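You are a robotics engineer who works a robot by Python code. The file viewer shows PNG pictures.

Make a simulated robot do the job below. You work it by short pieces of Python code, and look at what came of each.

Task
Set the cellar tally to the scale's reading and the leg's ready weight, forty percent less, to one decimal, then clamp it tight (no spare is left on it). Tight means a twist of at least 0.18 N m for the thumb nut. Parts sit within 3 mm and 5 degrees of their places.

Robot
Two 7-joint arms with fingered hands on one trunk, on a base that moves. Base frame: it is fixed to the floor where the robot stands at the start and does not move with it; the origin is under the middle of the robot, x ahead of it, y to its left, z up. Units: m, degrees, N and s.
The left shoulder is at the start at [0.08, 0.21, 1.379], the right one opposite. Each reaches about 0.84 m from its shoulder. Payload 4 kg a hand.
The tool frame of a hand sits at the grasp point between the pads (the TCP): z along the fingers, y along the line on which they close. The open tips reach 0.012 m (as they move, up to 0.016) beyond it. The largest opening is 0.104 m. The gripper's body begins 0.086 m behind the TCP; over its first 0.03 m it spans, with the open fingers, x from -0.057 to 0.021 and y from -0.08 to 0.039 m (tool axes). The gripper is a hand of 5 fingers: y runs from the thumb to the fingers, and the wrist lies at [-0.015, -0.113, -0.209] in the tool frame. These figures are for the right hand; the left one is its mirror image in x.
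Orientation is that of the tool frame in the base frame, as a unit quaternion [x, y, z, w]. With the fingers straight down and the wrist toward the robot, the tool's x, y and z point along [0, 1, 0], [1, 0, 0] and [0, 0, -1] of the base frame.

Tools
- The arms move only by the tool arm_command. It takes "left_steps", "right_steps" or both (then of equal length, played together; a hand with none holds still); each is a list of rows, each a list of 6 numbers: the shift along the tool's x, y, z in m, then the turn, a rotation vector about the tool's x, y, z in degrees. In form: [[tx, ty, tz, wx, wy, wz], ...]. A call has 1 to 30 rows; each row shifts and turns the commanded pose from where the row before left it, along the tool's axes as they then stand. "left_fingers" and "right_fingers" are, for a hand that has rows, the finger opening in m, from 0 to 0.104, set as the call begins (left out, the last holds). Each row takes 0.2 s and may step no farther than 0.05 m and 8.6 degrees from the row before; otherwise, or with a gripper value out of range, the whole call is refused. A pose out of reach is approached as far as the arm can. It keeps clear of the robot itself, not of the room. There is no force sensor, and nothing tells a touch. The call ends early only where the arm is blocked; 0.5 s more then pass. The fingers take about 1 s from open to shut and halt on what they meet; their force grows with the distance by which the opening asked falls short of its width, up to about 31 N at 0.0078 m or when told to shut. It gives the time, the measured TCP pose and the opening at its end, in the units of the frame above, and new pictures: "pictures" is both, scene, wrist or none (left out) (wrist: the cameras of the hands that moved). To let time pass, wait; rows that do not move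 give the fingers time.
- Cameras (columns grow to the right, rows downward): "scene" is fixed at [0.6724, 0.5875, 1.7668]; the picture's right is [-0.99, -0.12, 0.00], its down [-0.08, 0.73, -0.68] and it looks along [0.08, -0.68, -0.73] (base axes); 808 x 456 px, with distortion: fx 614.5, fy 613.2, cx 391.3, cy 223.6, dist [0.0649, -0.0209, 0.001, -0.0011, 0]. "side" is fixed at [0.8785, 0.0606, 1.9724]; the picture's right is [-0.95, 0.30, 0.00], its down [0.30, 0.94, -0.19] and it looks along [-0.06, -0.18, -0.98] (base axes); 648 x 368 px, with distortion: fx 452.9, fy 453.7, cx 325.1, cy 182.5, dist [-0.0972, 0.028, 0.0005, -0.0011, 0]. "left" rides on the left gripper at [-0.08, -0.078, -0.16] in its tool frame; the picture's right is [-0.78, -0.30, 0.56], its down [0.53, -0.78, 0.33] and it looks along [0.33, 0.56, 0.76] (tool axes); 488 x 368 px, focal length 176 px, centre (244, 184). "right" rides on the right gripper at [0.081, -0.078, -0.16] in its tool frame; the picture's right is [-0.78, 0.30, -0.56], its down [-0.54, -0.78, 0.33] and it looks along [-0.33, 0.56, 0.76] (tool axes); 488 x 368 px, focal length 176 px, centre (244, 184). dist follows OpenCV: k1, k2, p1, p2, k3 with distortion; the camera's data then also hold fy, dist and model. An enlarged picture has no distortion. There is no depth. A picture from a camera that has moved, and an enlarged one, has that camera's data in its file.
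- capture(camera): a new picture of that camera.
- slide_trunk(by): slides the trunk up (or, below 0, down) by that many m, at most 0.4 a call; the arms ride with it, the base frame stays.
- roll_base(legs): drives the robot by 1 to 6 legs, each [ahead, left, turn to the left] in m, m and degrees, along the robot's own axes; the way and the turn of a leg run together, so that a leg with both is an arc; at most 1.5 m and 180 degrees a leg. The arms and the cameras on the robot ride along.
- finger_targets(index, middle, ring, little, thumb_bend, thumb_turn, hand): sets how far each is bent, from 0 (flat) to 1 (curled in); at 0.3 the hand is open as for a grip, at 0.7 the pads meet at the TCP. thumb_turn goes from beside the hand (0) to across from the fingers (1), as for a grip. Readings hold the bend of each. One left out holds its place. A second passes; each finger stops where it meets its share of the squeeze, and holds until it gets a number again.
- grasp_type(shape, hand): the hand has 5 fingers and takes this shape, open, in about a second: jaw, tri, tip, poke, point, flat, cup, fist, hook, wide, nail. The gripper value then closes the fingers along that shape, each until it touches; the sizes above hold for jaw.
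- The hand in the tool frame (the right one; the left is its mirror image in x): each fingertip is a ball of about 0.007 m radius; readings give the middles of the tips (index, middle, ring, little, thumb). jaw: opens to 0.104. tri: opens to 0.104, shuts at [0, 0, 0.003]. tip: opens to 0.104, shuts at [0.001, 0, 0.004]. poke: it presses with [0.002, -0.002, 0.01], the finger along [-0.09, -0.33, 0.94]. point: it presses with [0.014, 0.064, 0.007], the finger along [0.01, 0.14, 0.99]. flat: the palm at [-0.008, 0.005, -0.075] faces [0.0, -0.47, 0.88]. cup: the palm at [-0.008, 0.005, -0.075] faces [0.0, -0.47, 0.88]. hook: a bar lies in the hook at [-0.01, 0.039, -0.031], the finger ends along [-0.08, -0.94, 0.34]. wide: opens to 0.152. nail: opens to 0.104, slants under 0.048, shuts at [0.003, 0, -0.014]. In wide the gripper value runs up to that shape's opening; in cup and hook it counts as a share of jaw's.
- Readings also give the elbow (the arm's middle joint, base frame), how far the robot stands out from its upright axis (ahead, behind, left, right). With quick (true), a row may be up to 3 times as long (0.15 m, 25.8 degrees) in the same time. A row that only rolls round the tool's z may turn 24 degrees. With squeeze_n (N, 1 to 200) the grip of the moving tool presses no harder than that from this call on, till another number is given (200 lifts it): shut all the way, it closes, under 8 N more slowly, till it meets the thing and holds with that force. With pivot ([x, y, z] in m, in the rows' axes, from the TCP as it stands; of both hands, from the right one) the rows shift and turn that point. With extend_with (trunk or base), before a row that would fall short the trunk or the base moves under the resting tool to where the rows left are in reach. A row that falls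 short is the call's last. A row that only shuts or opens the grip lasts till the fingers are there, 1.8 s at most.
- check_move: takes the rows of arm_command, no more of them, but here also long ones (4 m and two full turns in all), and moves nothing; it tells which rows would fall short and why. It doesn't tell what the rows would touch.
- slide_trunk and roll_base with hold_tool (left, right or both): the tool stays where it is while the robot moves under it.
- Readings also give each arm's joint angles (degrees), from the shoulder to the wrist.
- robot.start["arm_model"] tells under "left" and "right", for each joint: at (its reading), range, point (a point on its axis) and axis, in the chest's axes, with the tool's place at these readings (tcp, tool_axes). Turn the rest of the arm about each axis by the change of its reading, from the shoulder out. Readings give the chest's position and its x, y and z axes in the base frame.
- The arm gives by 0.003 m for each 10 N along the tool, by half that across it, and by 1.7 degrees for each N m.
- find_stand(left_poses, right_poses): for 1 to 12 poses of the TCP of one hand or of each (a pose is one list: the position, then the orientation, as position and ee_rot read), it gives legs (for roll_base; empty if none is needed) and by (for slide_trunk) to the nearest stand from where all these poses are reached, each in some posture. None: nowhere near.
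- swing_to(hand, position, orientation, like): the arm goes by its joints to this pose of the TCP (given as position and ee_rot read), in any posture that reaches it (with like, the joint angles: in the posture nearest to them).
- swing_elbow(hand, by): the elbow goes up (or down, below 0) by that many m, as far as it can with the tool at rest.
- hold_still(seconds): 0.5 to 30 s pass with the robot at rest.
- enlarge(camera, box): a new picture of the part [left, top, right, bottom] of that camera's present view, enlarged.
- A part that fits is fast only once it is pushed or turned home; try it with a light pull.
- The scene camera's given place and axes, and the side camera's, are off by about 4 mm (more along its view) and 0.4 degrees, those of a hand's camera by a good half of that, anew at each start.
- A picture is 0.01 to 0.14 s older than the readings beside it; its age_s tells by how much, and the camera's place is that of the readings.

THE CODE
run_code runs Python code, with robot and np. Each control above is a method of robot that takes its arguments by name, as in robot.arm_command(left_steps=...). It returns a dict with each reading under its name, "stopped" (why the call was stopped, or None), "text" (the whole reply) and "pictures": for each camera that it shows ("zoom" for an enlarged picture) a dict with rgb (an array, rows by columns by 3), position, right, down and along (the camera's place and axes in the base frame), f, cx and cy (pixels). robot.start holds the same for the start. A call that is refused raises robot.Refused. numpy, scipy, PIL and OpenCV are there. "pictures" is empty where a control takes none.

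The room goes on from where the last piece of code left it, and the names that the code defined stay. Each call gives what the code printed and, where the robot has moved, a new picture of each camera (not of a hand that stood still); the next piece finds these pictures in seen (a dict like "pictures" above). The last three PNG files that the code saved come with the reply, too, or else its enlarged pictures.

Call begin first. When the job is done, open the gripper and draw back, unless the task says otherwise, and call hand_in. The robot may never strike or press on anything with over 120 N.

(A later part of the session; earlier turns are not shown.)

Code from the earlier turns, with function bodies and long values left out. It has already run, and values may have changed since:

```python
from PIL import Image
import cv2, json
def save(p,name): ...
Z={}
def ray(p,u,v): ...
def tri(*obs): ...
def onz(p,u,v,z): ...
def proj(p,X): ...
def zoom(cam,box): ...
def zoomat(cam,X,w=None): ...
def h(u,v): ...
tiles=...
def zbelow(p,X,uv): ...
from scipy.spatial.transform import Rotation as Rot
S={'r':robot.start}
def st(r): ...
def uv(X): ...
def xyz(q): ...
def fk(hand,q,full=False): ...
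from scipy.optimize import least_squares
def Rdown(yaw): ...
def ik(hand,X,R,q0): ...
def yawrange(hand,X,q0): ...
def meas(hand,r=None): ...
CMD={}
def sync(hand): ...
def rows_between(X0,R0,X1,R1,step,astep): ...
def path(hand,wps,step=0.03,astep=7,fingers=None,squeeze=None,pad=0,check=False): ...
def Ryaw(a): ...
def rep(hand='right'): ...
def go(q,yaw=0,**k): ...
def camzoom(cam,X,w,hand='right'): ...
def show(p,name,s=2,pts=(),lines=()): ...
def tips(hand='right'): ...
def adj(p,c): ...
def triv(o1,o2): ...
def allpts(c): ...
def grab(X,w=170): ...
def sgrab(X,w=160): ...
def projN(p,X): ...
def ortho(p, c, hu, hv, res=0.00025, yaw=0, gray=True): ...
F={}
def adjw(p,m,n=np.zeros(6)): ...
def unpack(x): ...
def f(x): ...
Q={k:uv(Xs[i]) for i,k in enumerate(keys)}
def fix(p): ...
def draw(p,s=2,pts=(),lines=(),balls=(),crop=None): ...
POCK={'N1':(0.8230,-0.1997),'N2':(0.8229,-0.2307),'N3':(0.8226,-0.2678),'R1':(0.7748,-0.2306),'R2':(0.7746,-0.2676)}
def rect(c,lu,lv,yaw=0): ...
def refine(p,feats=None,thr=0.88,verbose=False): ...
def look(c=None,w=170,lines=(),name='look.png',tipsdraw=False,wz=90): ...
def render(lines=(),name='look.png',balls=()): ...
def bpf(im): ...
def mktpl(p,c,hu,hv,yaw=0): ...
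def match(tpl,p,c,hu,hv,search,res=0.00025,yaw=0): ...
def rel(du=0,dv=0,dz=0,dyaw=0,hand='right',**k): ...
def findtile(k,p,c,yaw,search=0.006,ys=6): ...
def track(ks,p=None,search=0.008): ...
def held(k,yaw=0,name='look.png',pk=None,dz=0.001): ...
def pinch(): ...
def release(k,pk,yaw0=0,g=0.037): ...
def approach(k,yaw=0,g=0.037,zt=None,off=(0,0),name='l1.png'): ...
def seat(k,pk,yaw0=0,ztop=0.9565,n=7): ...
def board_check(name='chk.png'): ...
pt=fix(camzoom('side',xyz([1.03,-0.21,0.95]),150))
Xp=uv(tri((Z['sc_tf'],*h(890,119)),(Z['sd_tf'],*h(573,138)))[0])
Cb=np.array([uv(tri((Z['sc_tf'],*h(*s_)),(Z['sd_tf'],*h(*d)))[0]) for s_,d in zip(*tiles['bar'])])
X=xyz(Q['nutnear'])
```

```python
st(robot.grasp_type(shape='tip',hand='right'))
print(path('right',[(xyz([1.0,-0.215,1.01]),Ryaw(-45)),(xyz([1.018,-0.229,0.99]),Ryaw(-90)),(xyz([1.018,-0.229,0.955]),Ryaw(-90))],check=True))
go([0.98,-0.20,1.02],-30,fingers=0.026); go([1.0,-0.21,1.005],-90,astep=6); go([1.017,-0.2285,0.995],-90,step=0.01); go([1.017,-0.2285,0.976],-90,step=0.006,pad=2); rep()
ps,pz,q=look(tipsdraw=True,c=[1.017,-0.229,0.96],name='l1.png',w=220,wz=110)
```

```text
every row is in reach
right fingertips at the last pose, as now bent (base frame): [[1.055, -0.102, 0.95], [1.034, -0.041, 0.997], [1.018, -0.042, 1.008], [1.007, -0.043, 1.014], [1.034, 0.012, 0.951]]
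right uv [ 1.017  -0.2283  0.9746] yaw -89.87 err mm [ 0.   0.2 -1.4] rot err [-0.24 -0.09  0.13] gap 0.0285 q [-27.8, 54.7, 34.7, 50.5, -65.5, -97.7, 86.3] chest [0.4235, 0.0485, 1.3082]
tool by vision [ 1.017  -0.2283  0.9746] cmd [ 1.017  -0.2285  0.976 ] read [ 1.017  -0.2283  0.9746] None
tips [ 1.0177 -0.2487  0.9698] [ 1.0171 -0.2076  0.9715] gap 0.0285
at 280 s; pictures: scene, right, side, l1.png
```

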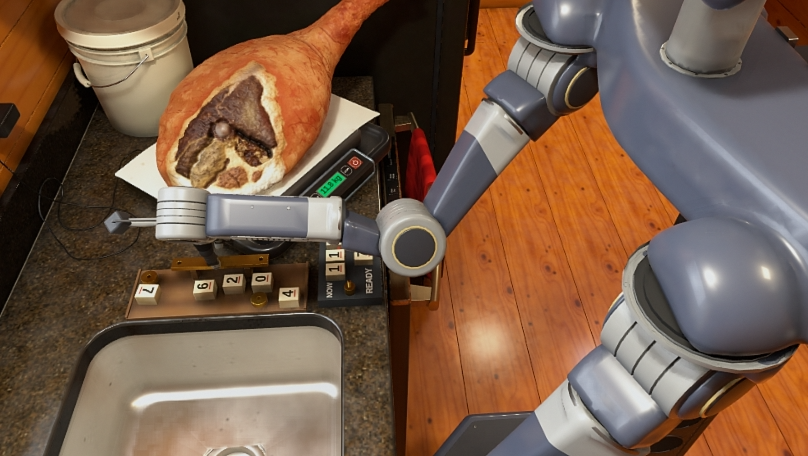

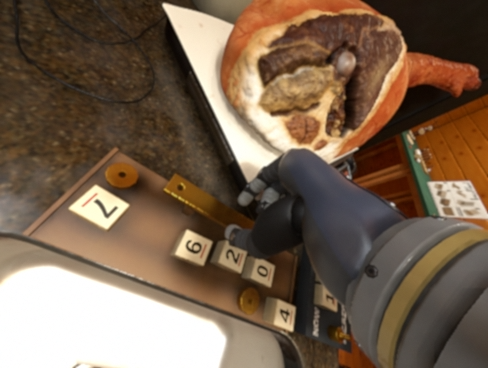

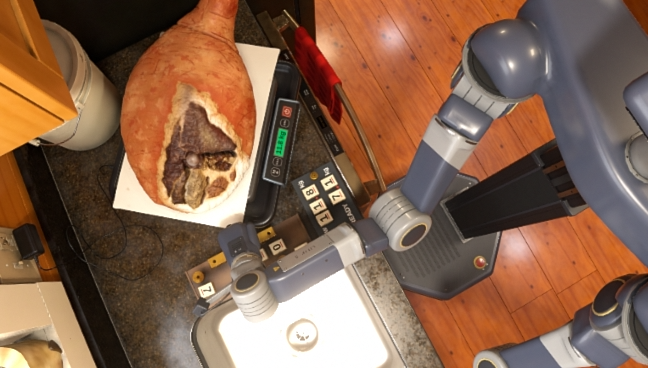

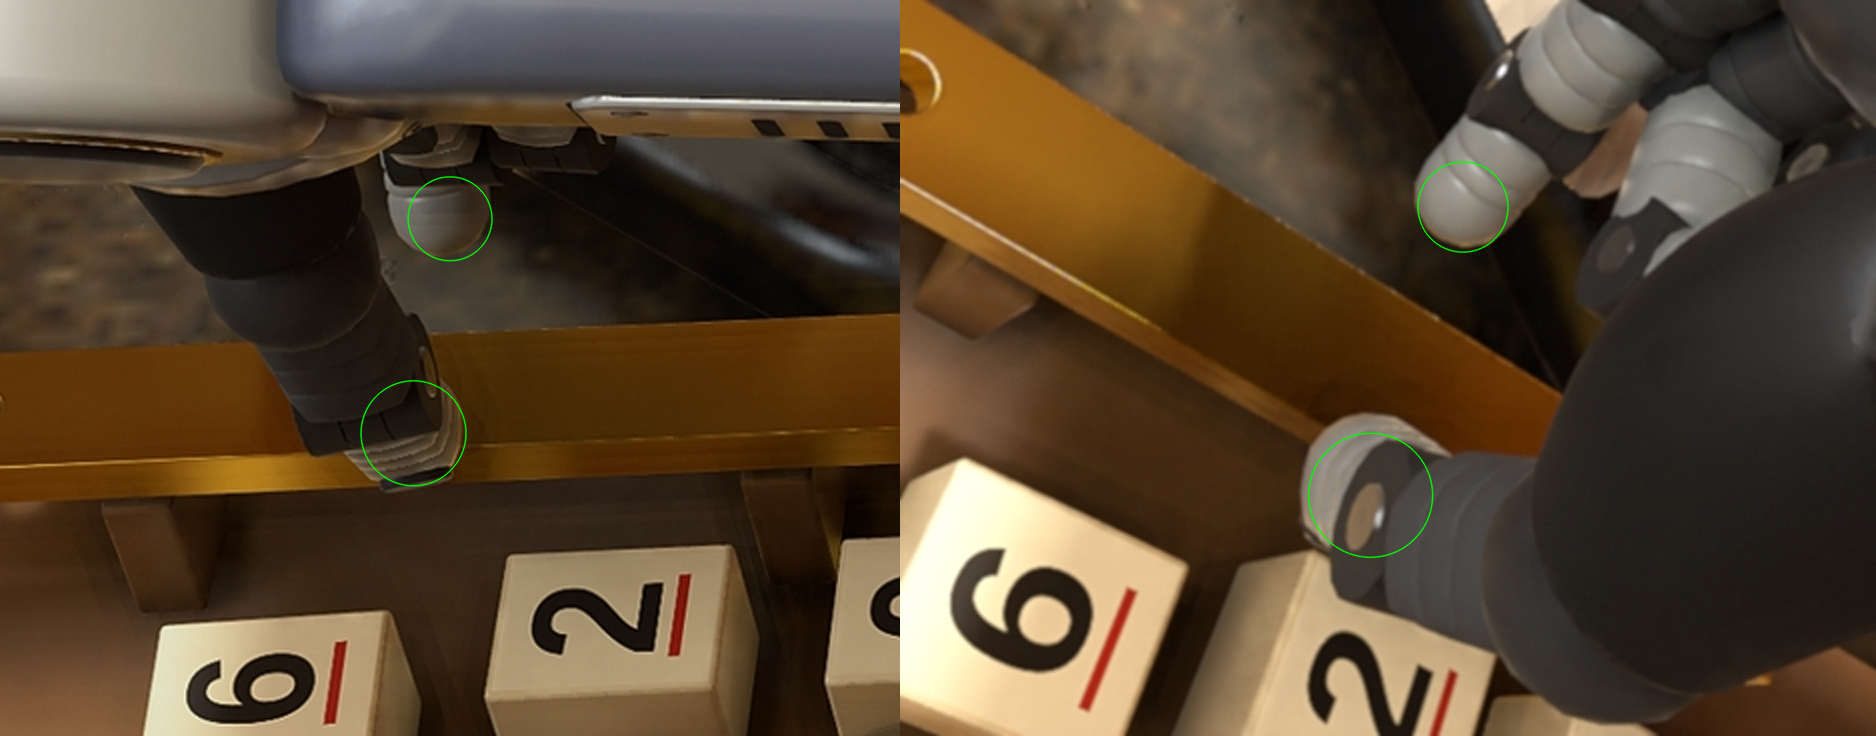

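```python
rel(0.0007,-0.0005,-0.018,step=0.003,pad=2); rep()
ps,pz,q=look(tipsdraw=True,c=[1.017,-0.229,0.955],name='l1.png',w=220,wz=110)
```

```text
right uv [ 1.0195 -0.2298  0.9562] yaw -89.87 err mm [ 1.8 -0.8 -1.8] rot err [-0.25 -0.21  0.13] gap 0.0285 q [-27.2, 53.8, 34.8, 48.2, -64.9, -95.7, 88.4] chest [0.4234, 0.0485, 1.3082]
tool by vision [ 1.0199 -0.2293  0.9561] cmd [ 1.0177 -0.229   0.958 ] read [ 1.0195 -0.2298  0.9562] ['6']
tips [ 1.0205 -0.2497  0.9512] [ 1.0199 -0.2086  0.953 ] gap 0.0285
at 282 s; pictures: scene, right, side, l1.png
```

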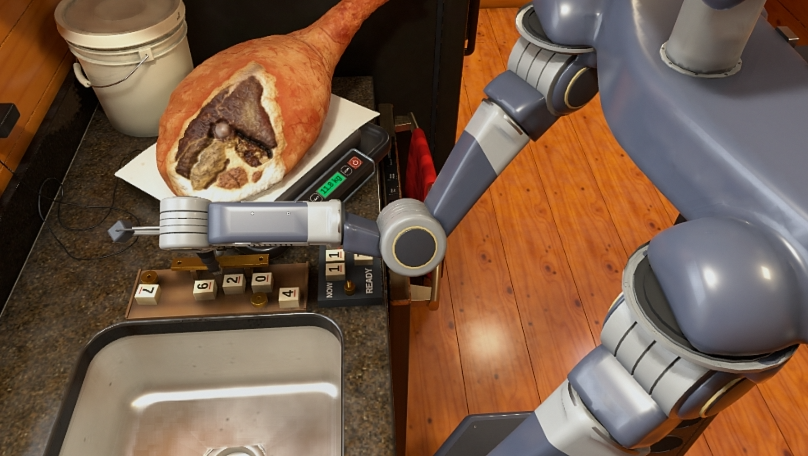

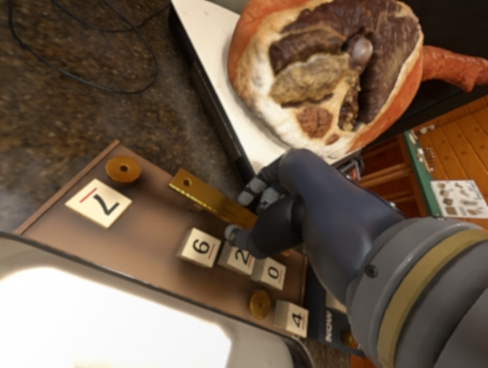

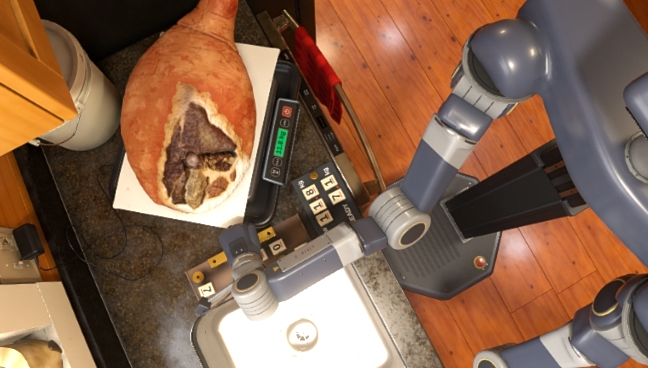

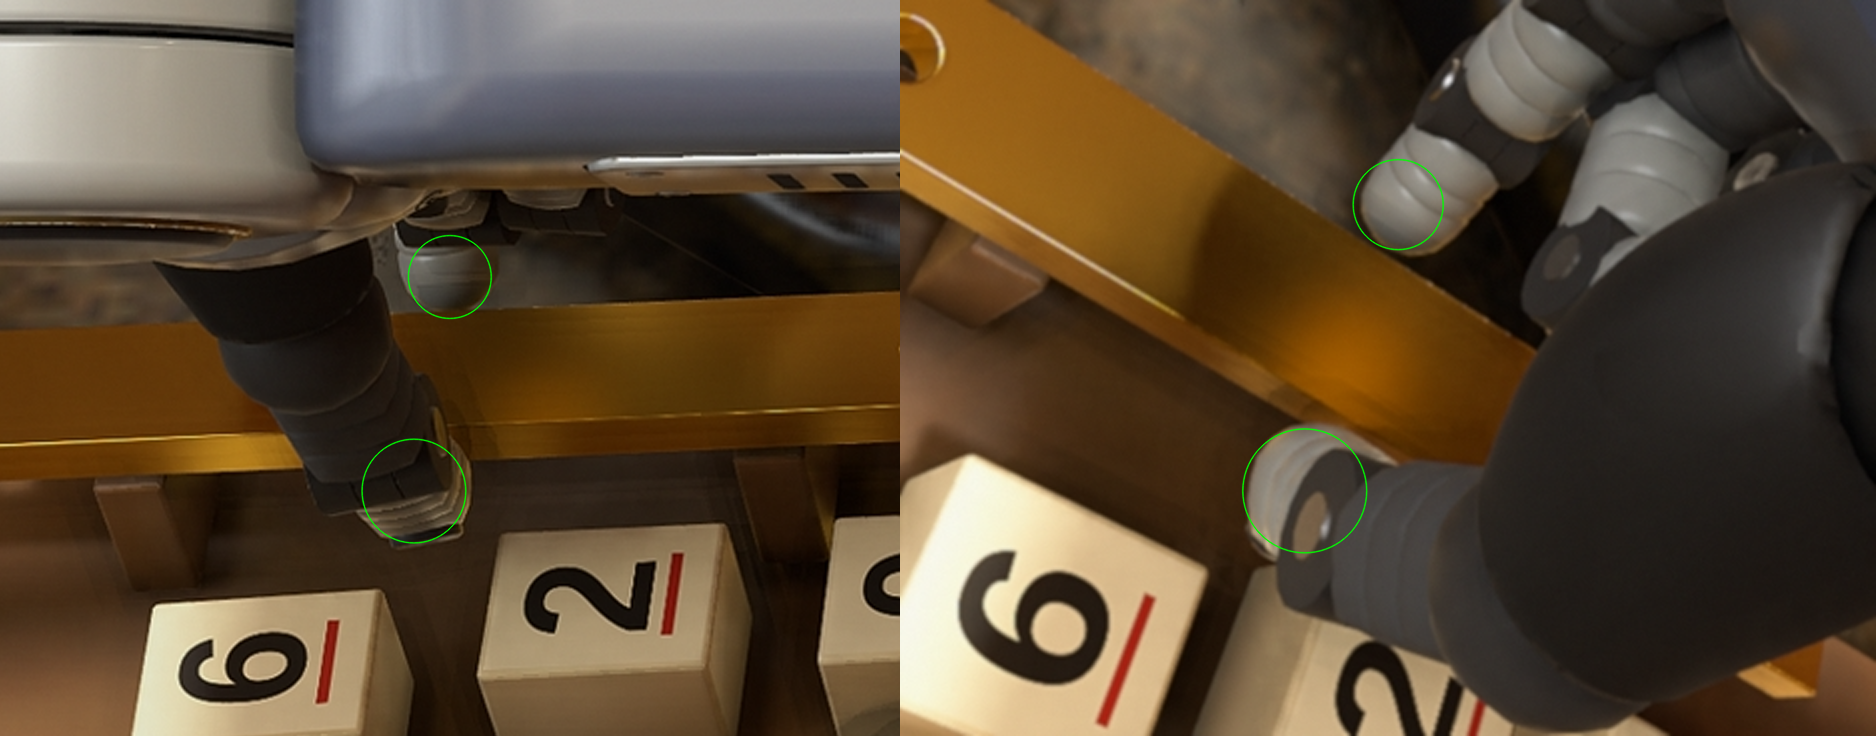

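```python
rel(-0.0015,0,-0.0008,pad=1); rel(fingers=0.0,squeeze=16,pad=5); rep(); print(S['r']['right_fingertips'])
rel(0,0,0.012,step=0.003,pad=2); rep(); print(S['r']['right_fingertips'])
def barlines(c,yaw,pitch=0,roll=0):
    R=Rot.from_euler('ZYX',[yaw,pitch,roll],degrees=True).as_matrix(); c=np.array(c); L=[]
    for z in (0,-0.007): L.append([xyz(c+R@[i*0.080,j*0.0107,z]) for i,j in [(1,1),(1,-1),(-1,-1),(-1,1),(1,1)]])
    for s_ in (1,-1): L.append([xyz(c+R@[s_*0.068+0.0042*np.cos(t),0.0042*np.sin(t),0]) for t in np.linspace(0,2*np.pi,17)])
    return L
ps=fix(sgrab([1.017,-0.229,0.965],135)); pw,n=refine(grab([1.03,-0.21,0.96],200))
L=barlines([1.0172,-0.229,0.9675],-0.2)
Image.fromarray(draw(ps,2,lines=L)).save('l1.png'); Image.fromarray(draw(pw,2,lines=L)).save('l2.png')
```

```text
right uv [ 1.0182 -0.2303  0.9554] yaw -89.87 err mm [ 2.  -1.3 -1.8] rot err [-0.12 -0.1   0.13] gap 0.0193 q [-27.4, 53.4, 34.8, 48.7, -64.8, -95.8, 88.3] chest [0.4234, 0.0484, 1.3082]
[[0.0024, 0.0144, 0.0031], [-0.0089, -0.0024, -0.0583], [-0.0245, -0.0062, -0.0635], [-0.0362, -0.0073, -0.07], [0.0002, -0.0157, 0.0027]]
right uv [ 1.0186 -0.2302  0.9665] yaw -89.87 err mm [ 2.4 -1.2 -2.7] rot err [-0.24 -0.09  0.13] gap 0.0192 q [-28.0, 54.4, 36.2, 49.6, -66.3, -96.2, 87.0] chest [0.4232, 0.0498, 1.3091]
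[[0.002, 0.015, 0.0043], [-0.0089, -0.0021, -0.0594], [-0.0253, -0.0048, -0.0654], [-0.0366, -0.0049, -0.0703], [0.0012, -0.0162, 0.0038]]
at 287 s; pictures: scene, right, side, l1.png, l2.png
```

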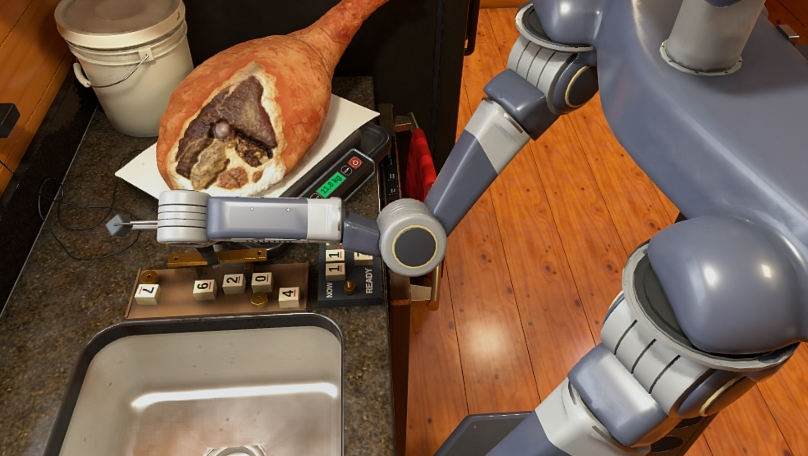

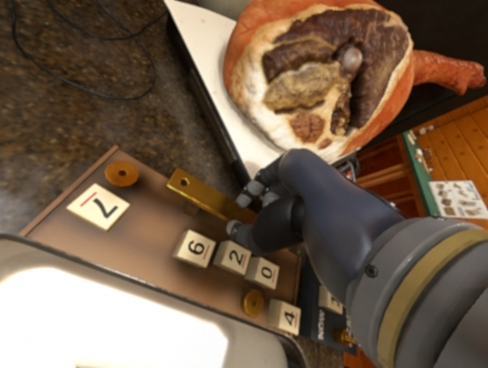

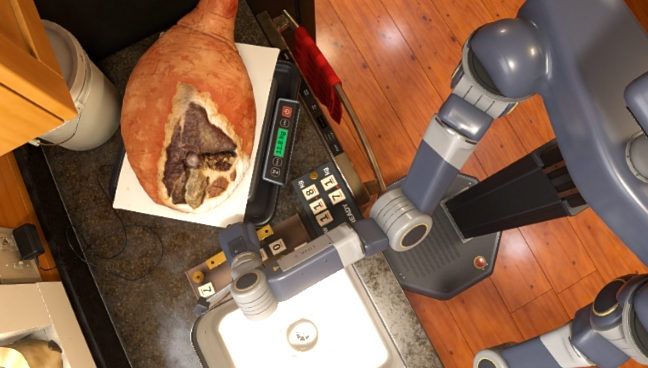

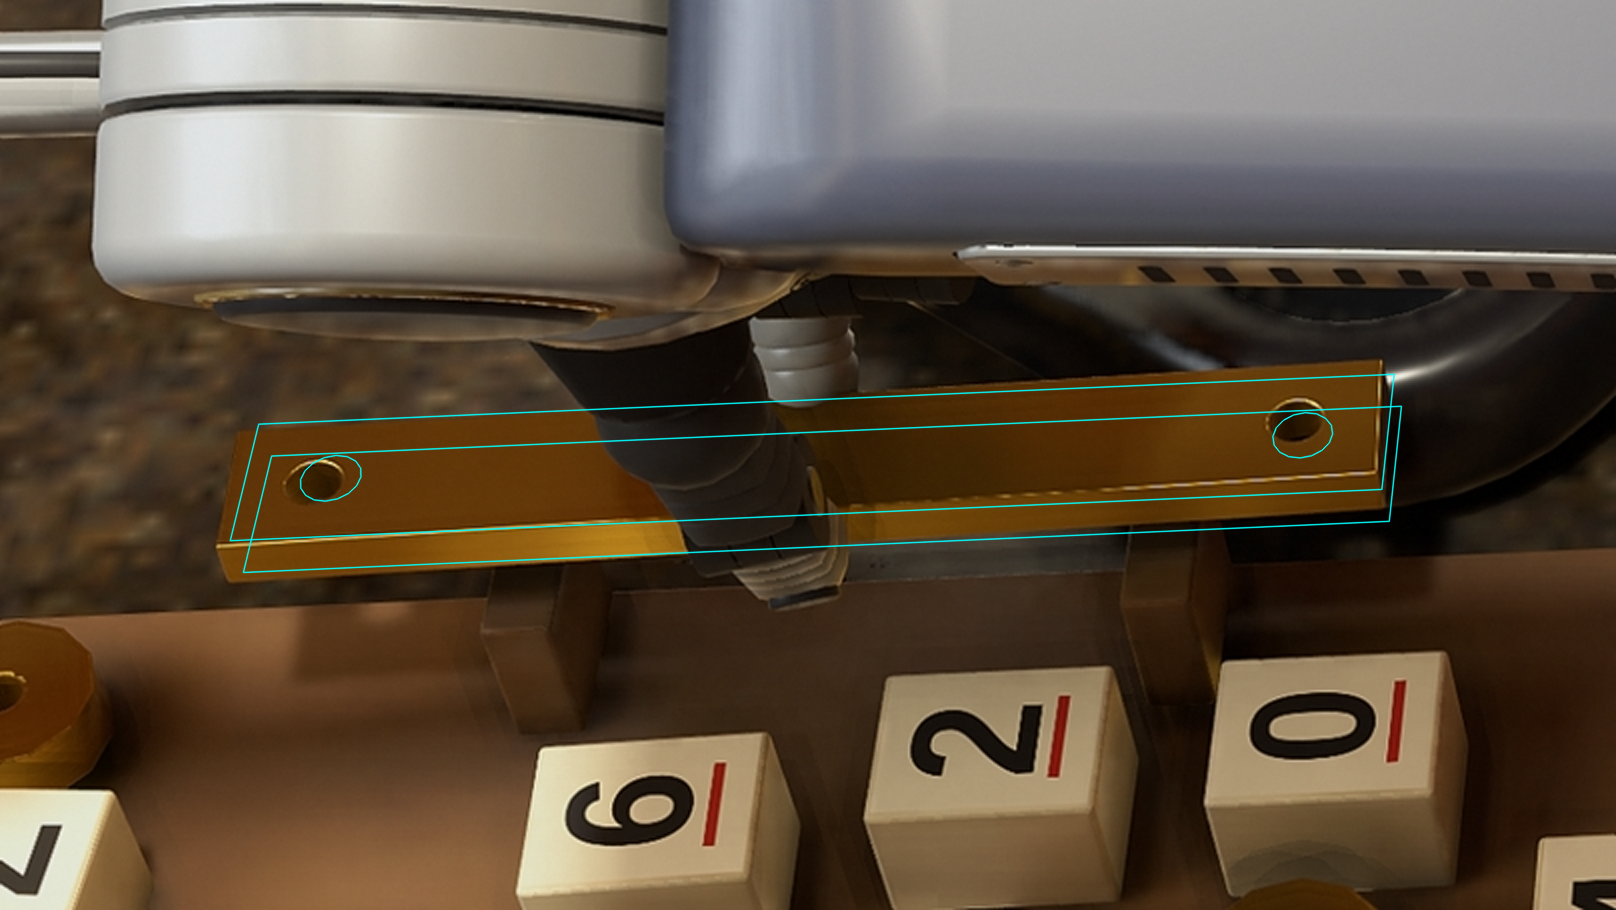

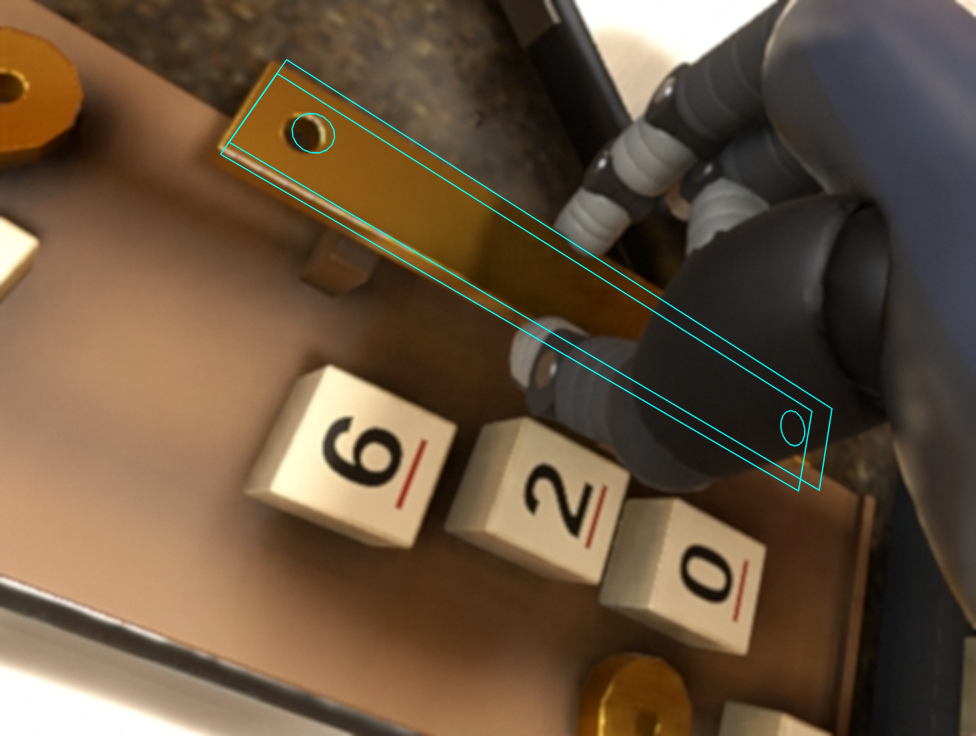

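```python
rel(0,0.008,0.012,step=0.004); rel(-0.02,0.03,0.02,step=0.008)
go([0.88,-0.19,1.005],-75,step=0.012,astep=3); go([0.82,-0.20,1.005],0,step=0.012,astep=3); go([0.799,-0.228,1.005],0,step=0.008); go([0.799,-0.228,0.987],0,step=0.005,pad=2); rep()
def barviews():
    ps=fix(sgrab([0.799,-0.215,0.972],150)); pw,n=refine(grab([0.795,-0.185,0.965],170),feats=['NO','W','RE','DY','kg2','4','0']); pd=fix(camzoom('side',xyz([0.799,-0.22,0.97]),130)); print(pw.get('used'))
    return ps,pw,pd
ps,pw,pd=barviews()
L=barlines([0.799,-0.229,0.985],90)
Image.fromarray(draw(ps,2,lines=L)).save('l1.png'); Image.fromarray(draw(pw,2,lines=L)).save('l2.png'); Image.fromarray(draw(pd,2,lines=L)).save('l3.png')
```

```text
right uv [ 0.8008 -0.2291  0.9846] yaw -0.06 err mm [ 1.8 -1.1 -2.4] rot err [-0.25 -0.06 -0.06] gap 0.0194 q [-51.7, -11.9, 49.3, 130.3, 5.0, -85.3, 7.7] chest [0.4219, 0.0481, 1.3098]
['RE', 'DY']
at 301 s; pictures: scene, right, side, l1.png, l2.png, l3.png
```

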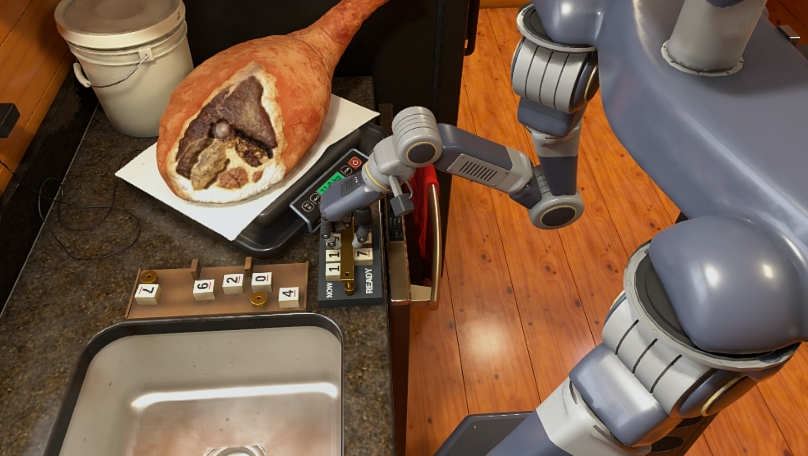

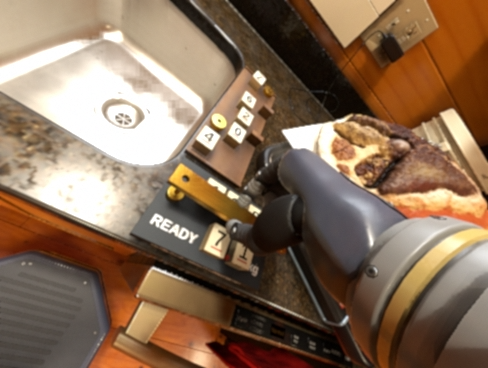

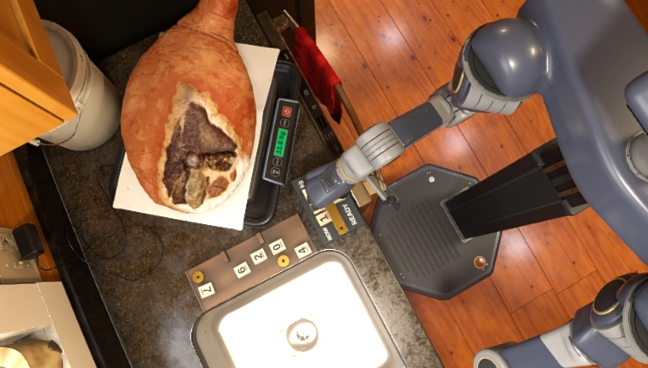

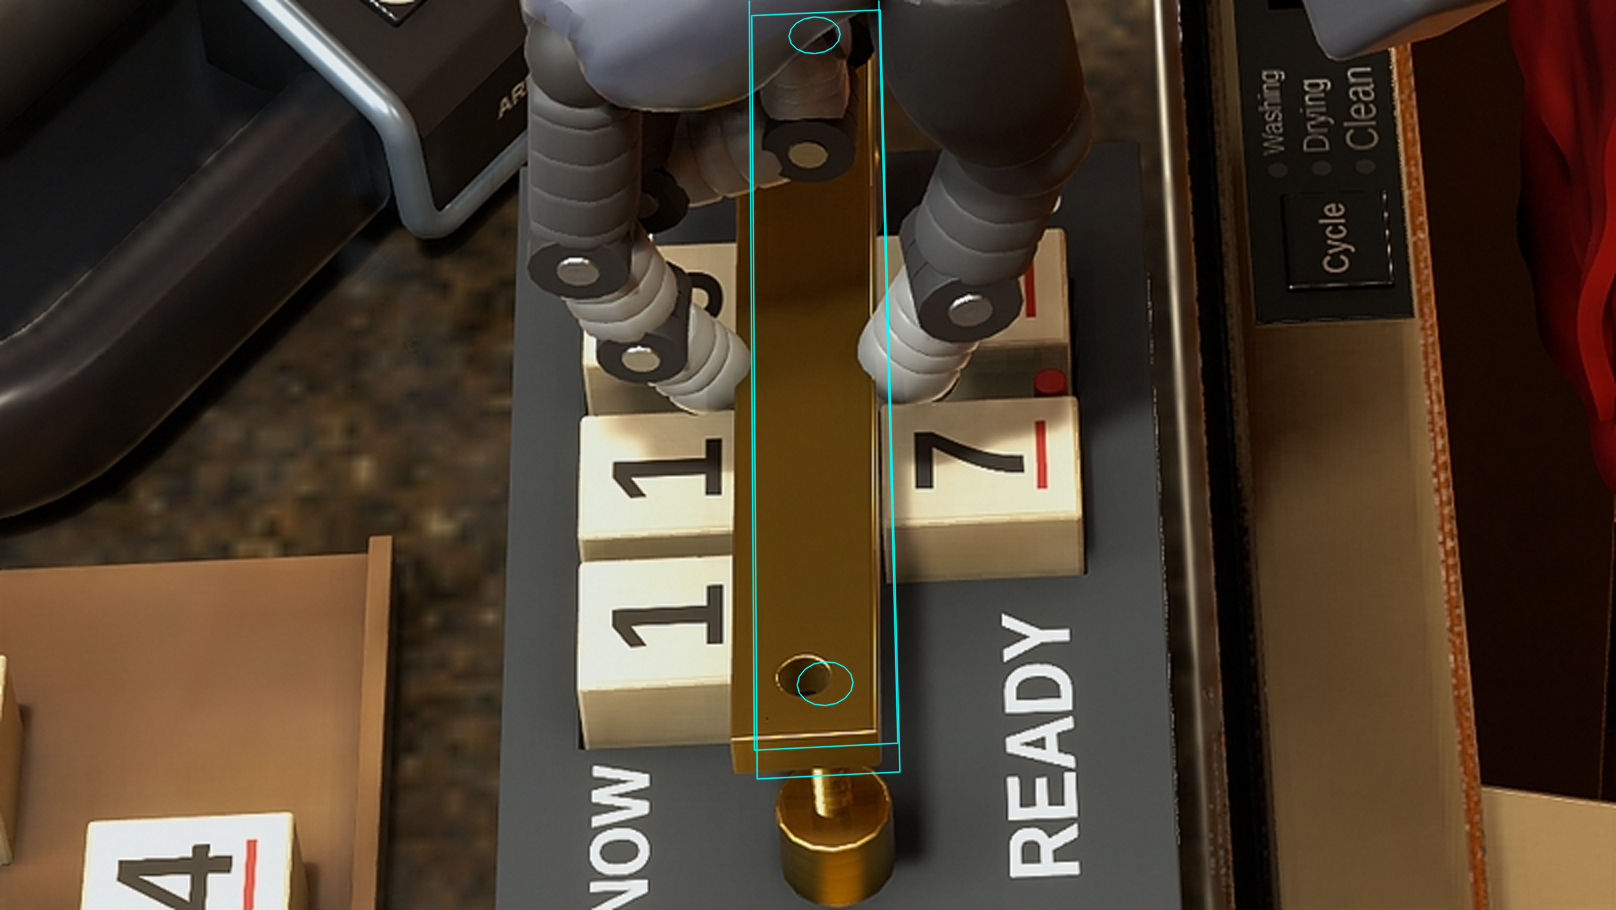

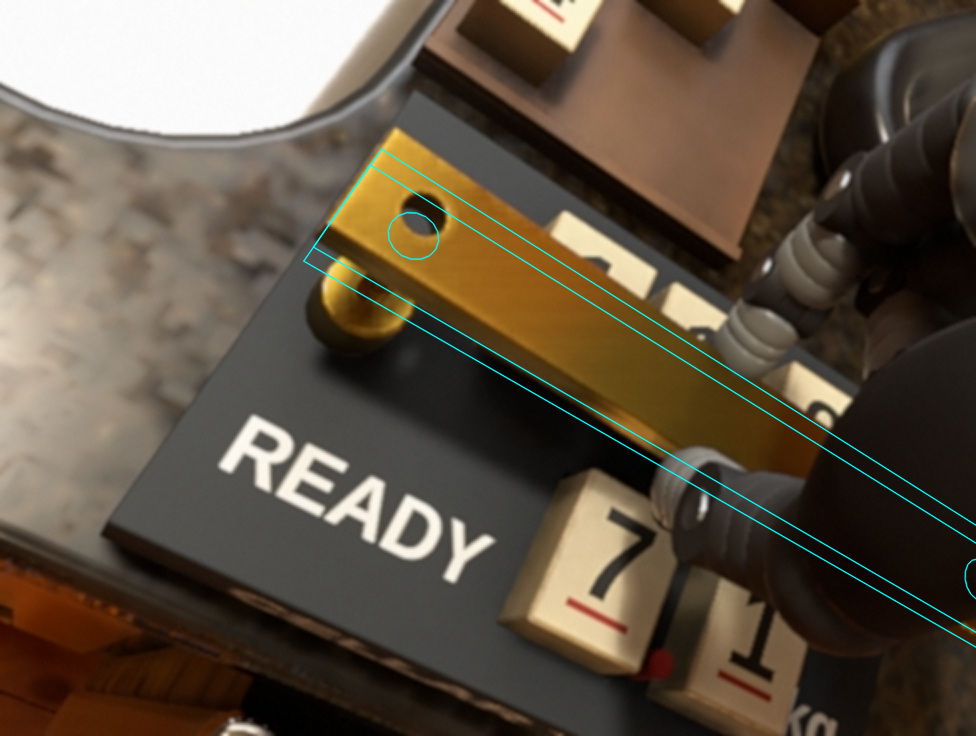

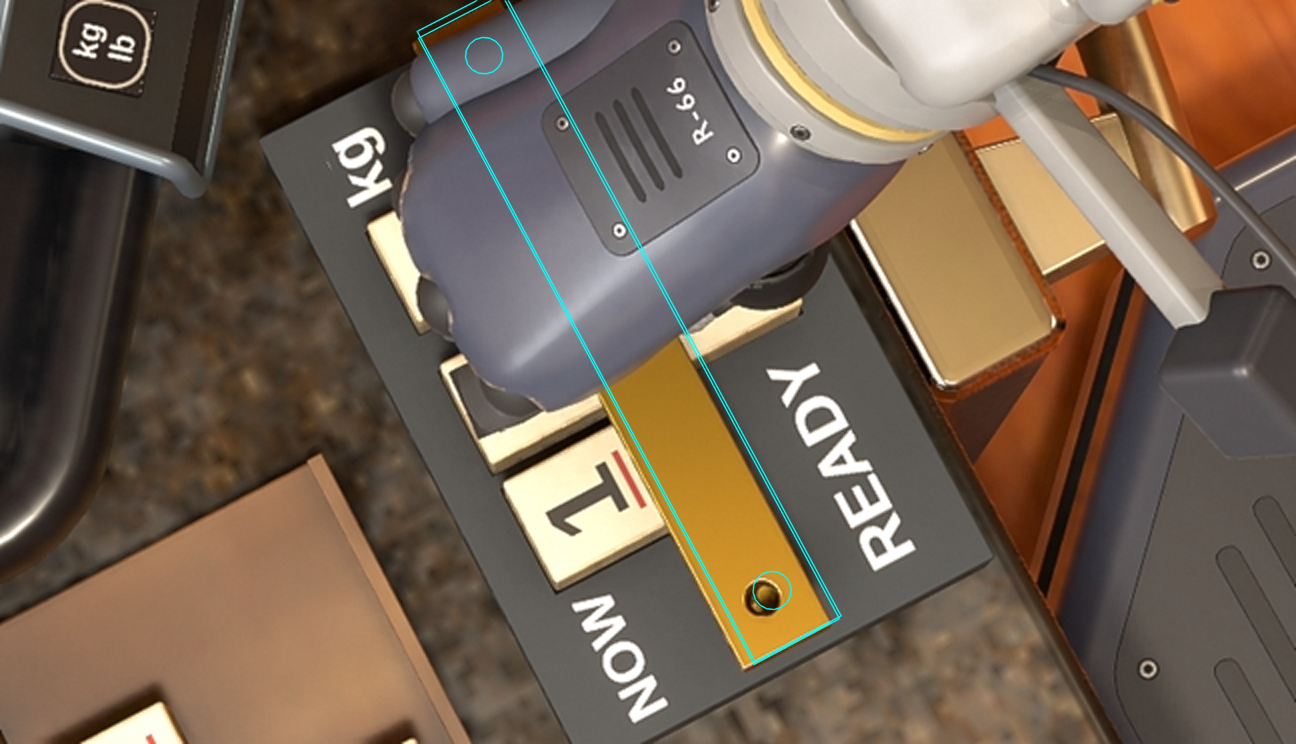

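```python
def barfit(pts,edges,x0=(0.801,-0.229,0.985,90,0,0)):
    def model(x):
        R=Rot.from_euler('ZYX',x[3:],degrees=True).as_matrix(); return lambda l: xyz(np.array(x[:3])+R@np.array(l))
    def f(x):
        m=model(x); res=[]
        for p,l,px in pts: res+=list(proj(p,m(l))-np.array(h(*px)))
        for p,l1,l2,px in edges:
            a_,b_=proj(p,m(l1)),proj(p,m(l2)); d=(b_-a_)/np.linalg.norm(b_-a_); e=np.array(h(*px))-a_; res.append(e[0]*d[1]-e[1]*d[0])
        return np.array(res)
    s=least_squares(f,np.array(x0),x_scale=[.001,.001,.001,1,1,1],loss='soft_l1'); m=model(s.x)
    print('bar',s.x,'res',s.fun.round(1))
    hl,hr=uv(m([0.068,0,-0.007])),uv(m([-0.068,0,-0.007]))
    print('hole L - stud',((hl-Q['studL_top'])*1000).round(1),'hole R - stud',((hr-Q['studR_top'])*1000).round(1)); return s.x
A_,B_=0.080,0.0107   # local y = -u when yaw 90
def mosaic(views,L,c,name):
    ps,pw,pd=views
    Image.fromarray(np.hstack([draw(ps,2,lines=L)[:900,500:1100],cv2.copyMakeBorder(draw(pw,2,lines=L)[:,200:900],0,164,0,0,cv2.BORDER_CONSTANT),cv2.copyMakeBorder(draw(pd,2,lines=L)[:,350:950],0,156,0,0,cv2.BORDER_CONSTANT)])).save(name)
xb=barfit([(ps,(A_,-B_,0),(731,739)),(ps,(A_,B_,0),(876,732)),(ps,(0.068,0,0),(803,676)),(ps,(A_,-B_,-0.007),(734,773)),
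 (pw,(A_,-B_,0),(396,127)),(pw,(0.068,0,0),(423,213)),(pd,(A_,-B_,0),(742,668)),(pd,(A_,B_,0),(830,622)),(pd,(0.068,0,0),(762,597)),(pd,(-A_,-B_,0),(414,41))],
 [(ps,(A_,-B_,0),(-A_,-B_,0),(737,200)),(pw,(A_,-B_,0),(-A_,-B_,0),(828,428)),(pw,(A_,-B_,0),(-A_,-B_,0),(700,341)),(pd,(A_,B_,0),(-A_,B_,0),(682,340))])
mosaic((ps,pw,pd),barlines(xb[:3],*xb[3:]),xb[:3],'l1.png')
```

```text
bar [ 0.8013 -0.2285  0.9838 89.3493 -3.1363  1.004 ] res [ 0.1  0.4 -0.5  0.2  0.2 -0.1  0.4 -1.2 -1.  -0.2  0.8  0.8  0.5  0.2 -0.1  0.5 -0.6  0.1 -0.3  0.2  1.3  0.2 -0.6 -1.2]
hole L - stud [ 2.5  1.8 13.8] hole R - stud [1.8 2.3 6.3]
at 301 s; pictures: l1.png
```

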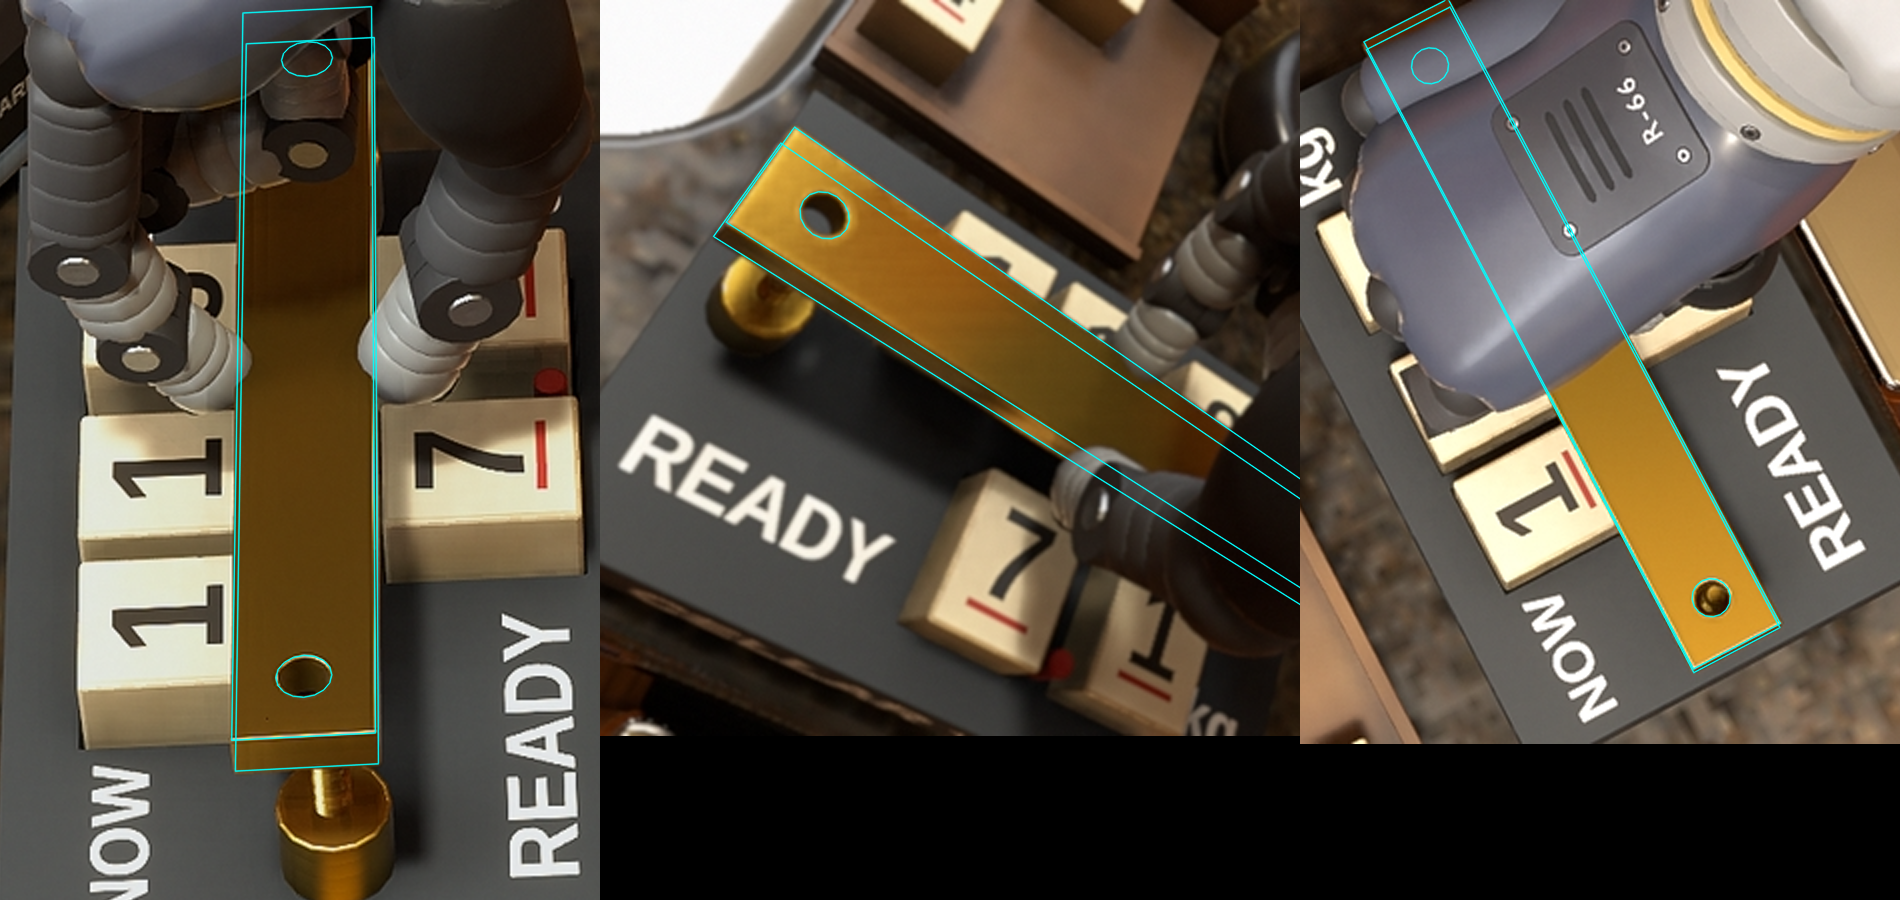

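```python
def tilt(du_deg=0,dv_deg=0,dz_deg=0,d=(0,0,0),**k):
    X,R=CMD['right']; return path('right',[(X+xyz(d),Rot.from_rotvec(np.radians(xyz([du_deg,dv_deg,dz_deg]))).as_matrix()@R)],**k)
tilt(-3.1,0,0.3,d=(-0.002,-0.002,0),astep=1); rel(0,0,-0.006,step=0.002,pad=2); rep()
ps,pw,pd=barviews()
L=barlines([0.7989,-0.2301,0.9778],89.66)
Image.fromarray(draw(ps,2)).save('l1.png'); Image.fromarray(draw(pw,2)).save('l2.png'); Image.fromarray(draw(pd,2)).save('l3.png')
```

```text
right uv [ 0.8003 -0.2315  0.9794] yaw 0.44 err mm [ 3.3 -1.5 -1.6] rot err [-0.09 -0.12  0.14] gap 0.0194 q [-52.6, -13.7, 47.1, 130.1, 1.7, -84.1, 8.9] chest [0.4219, 0.0481, 1.3098]
['W', 'RE', 'DY']
at 303 s; pictures: scene, right, side, l1.png, l2.png, l3.png
```

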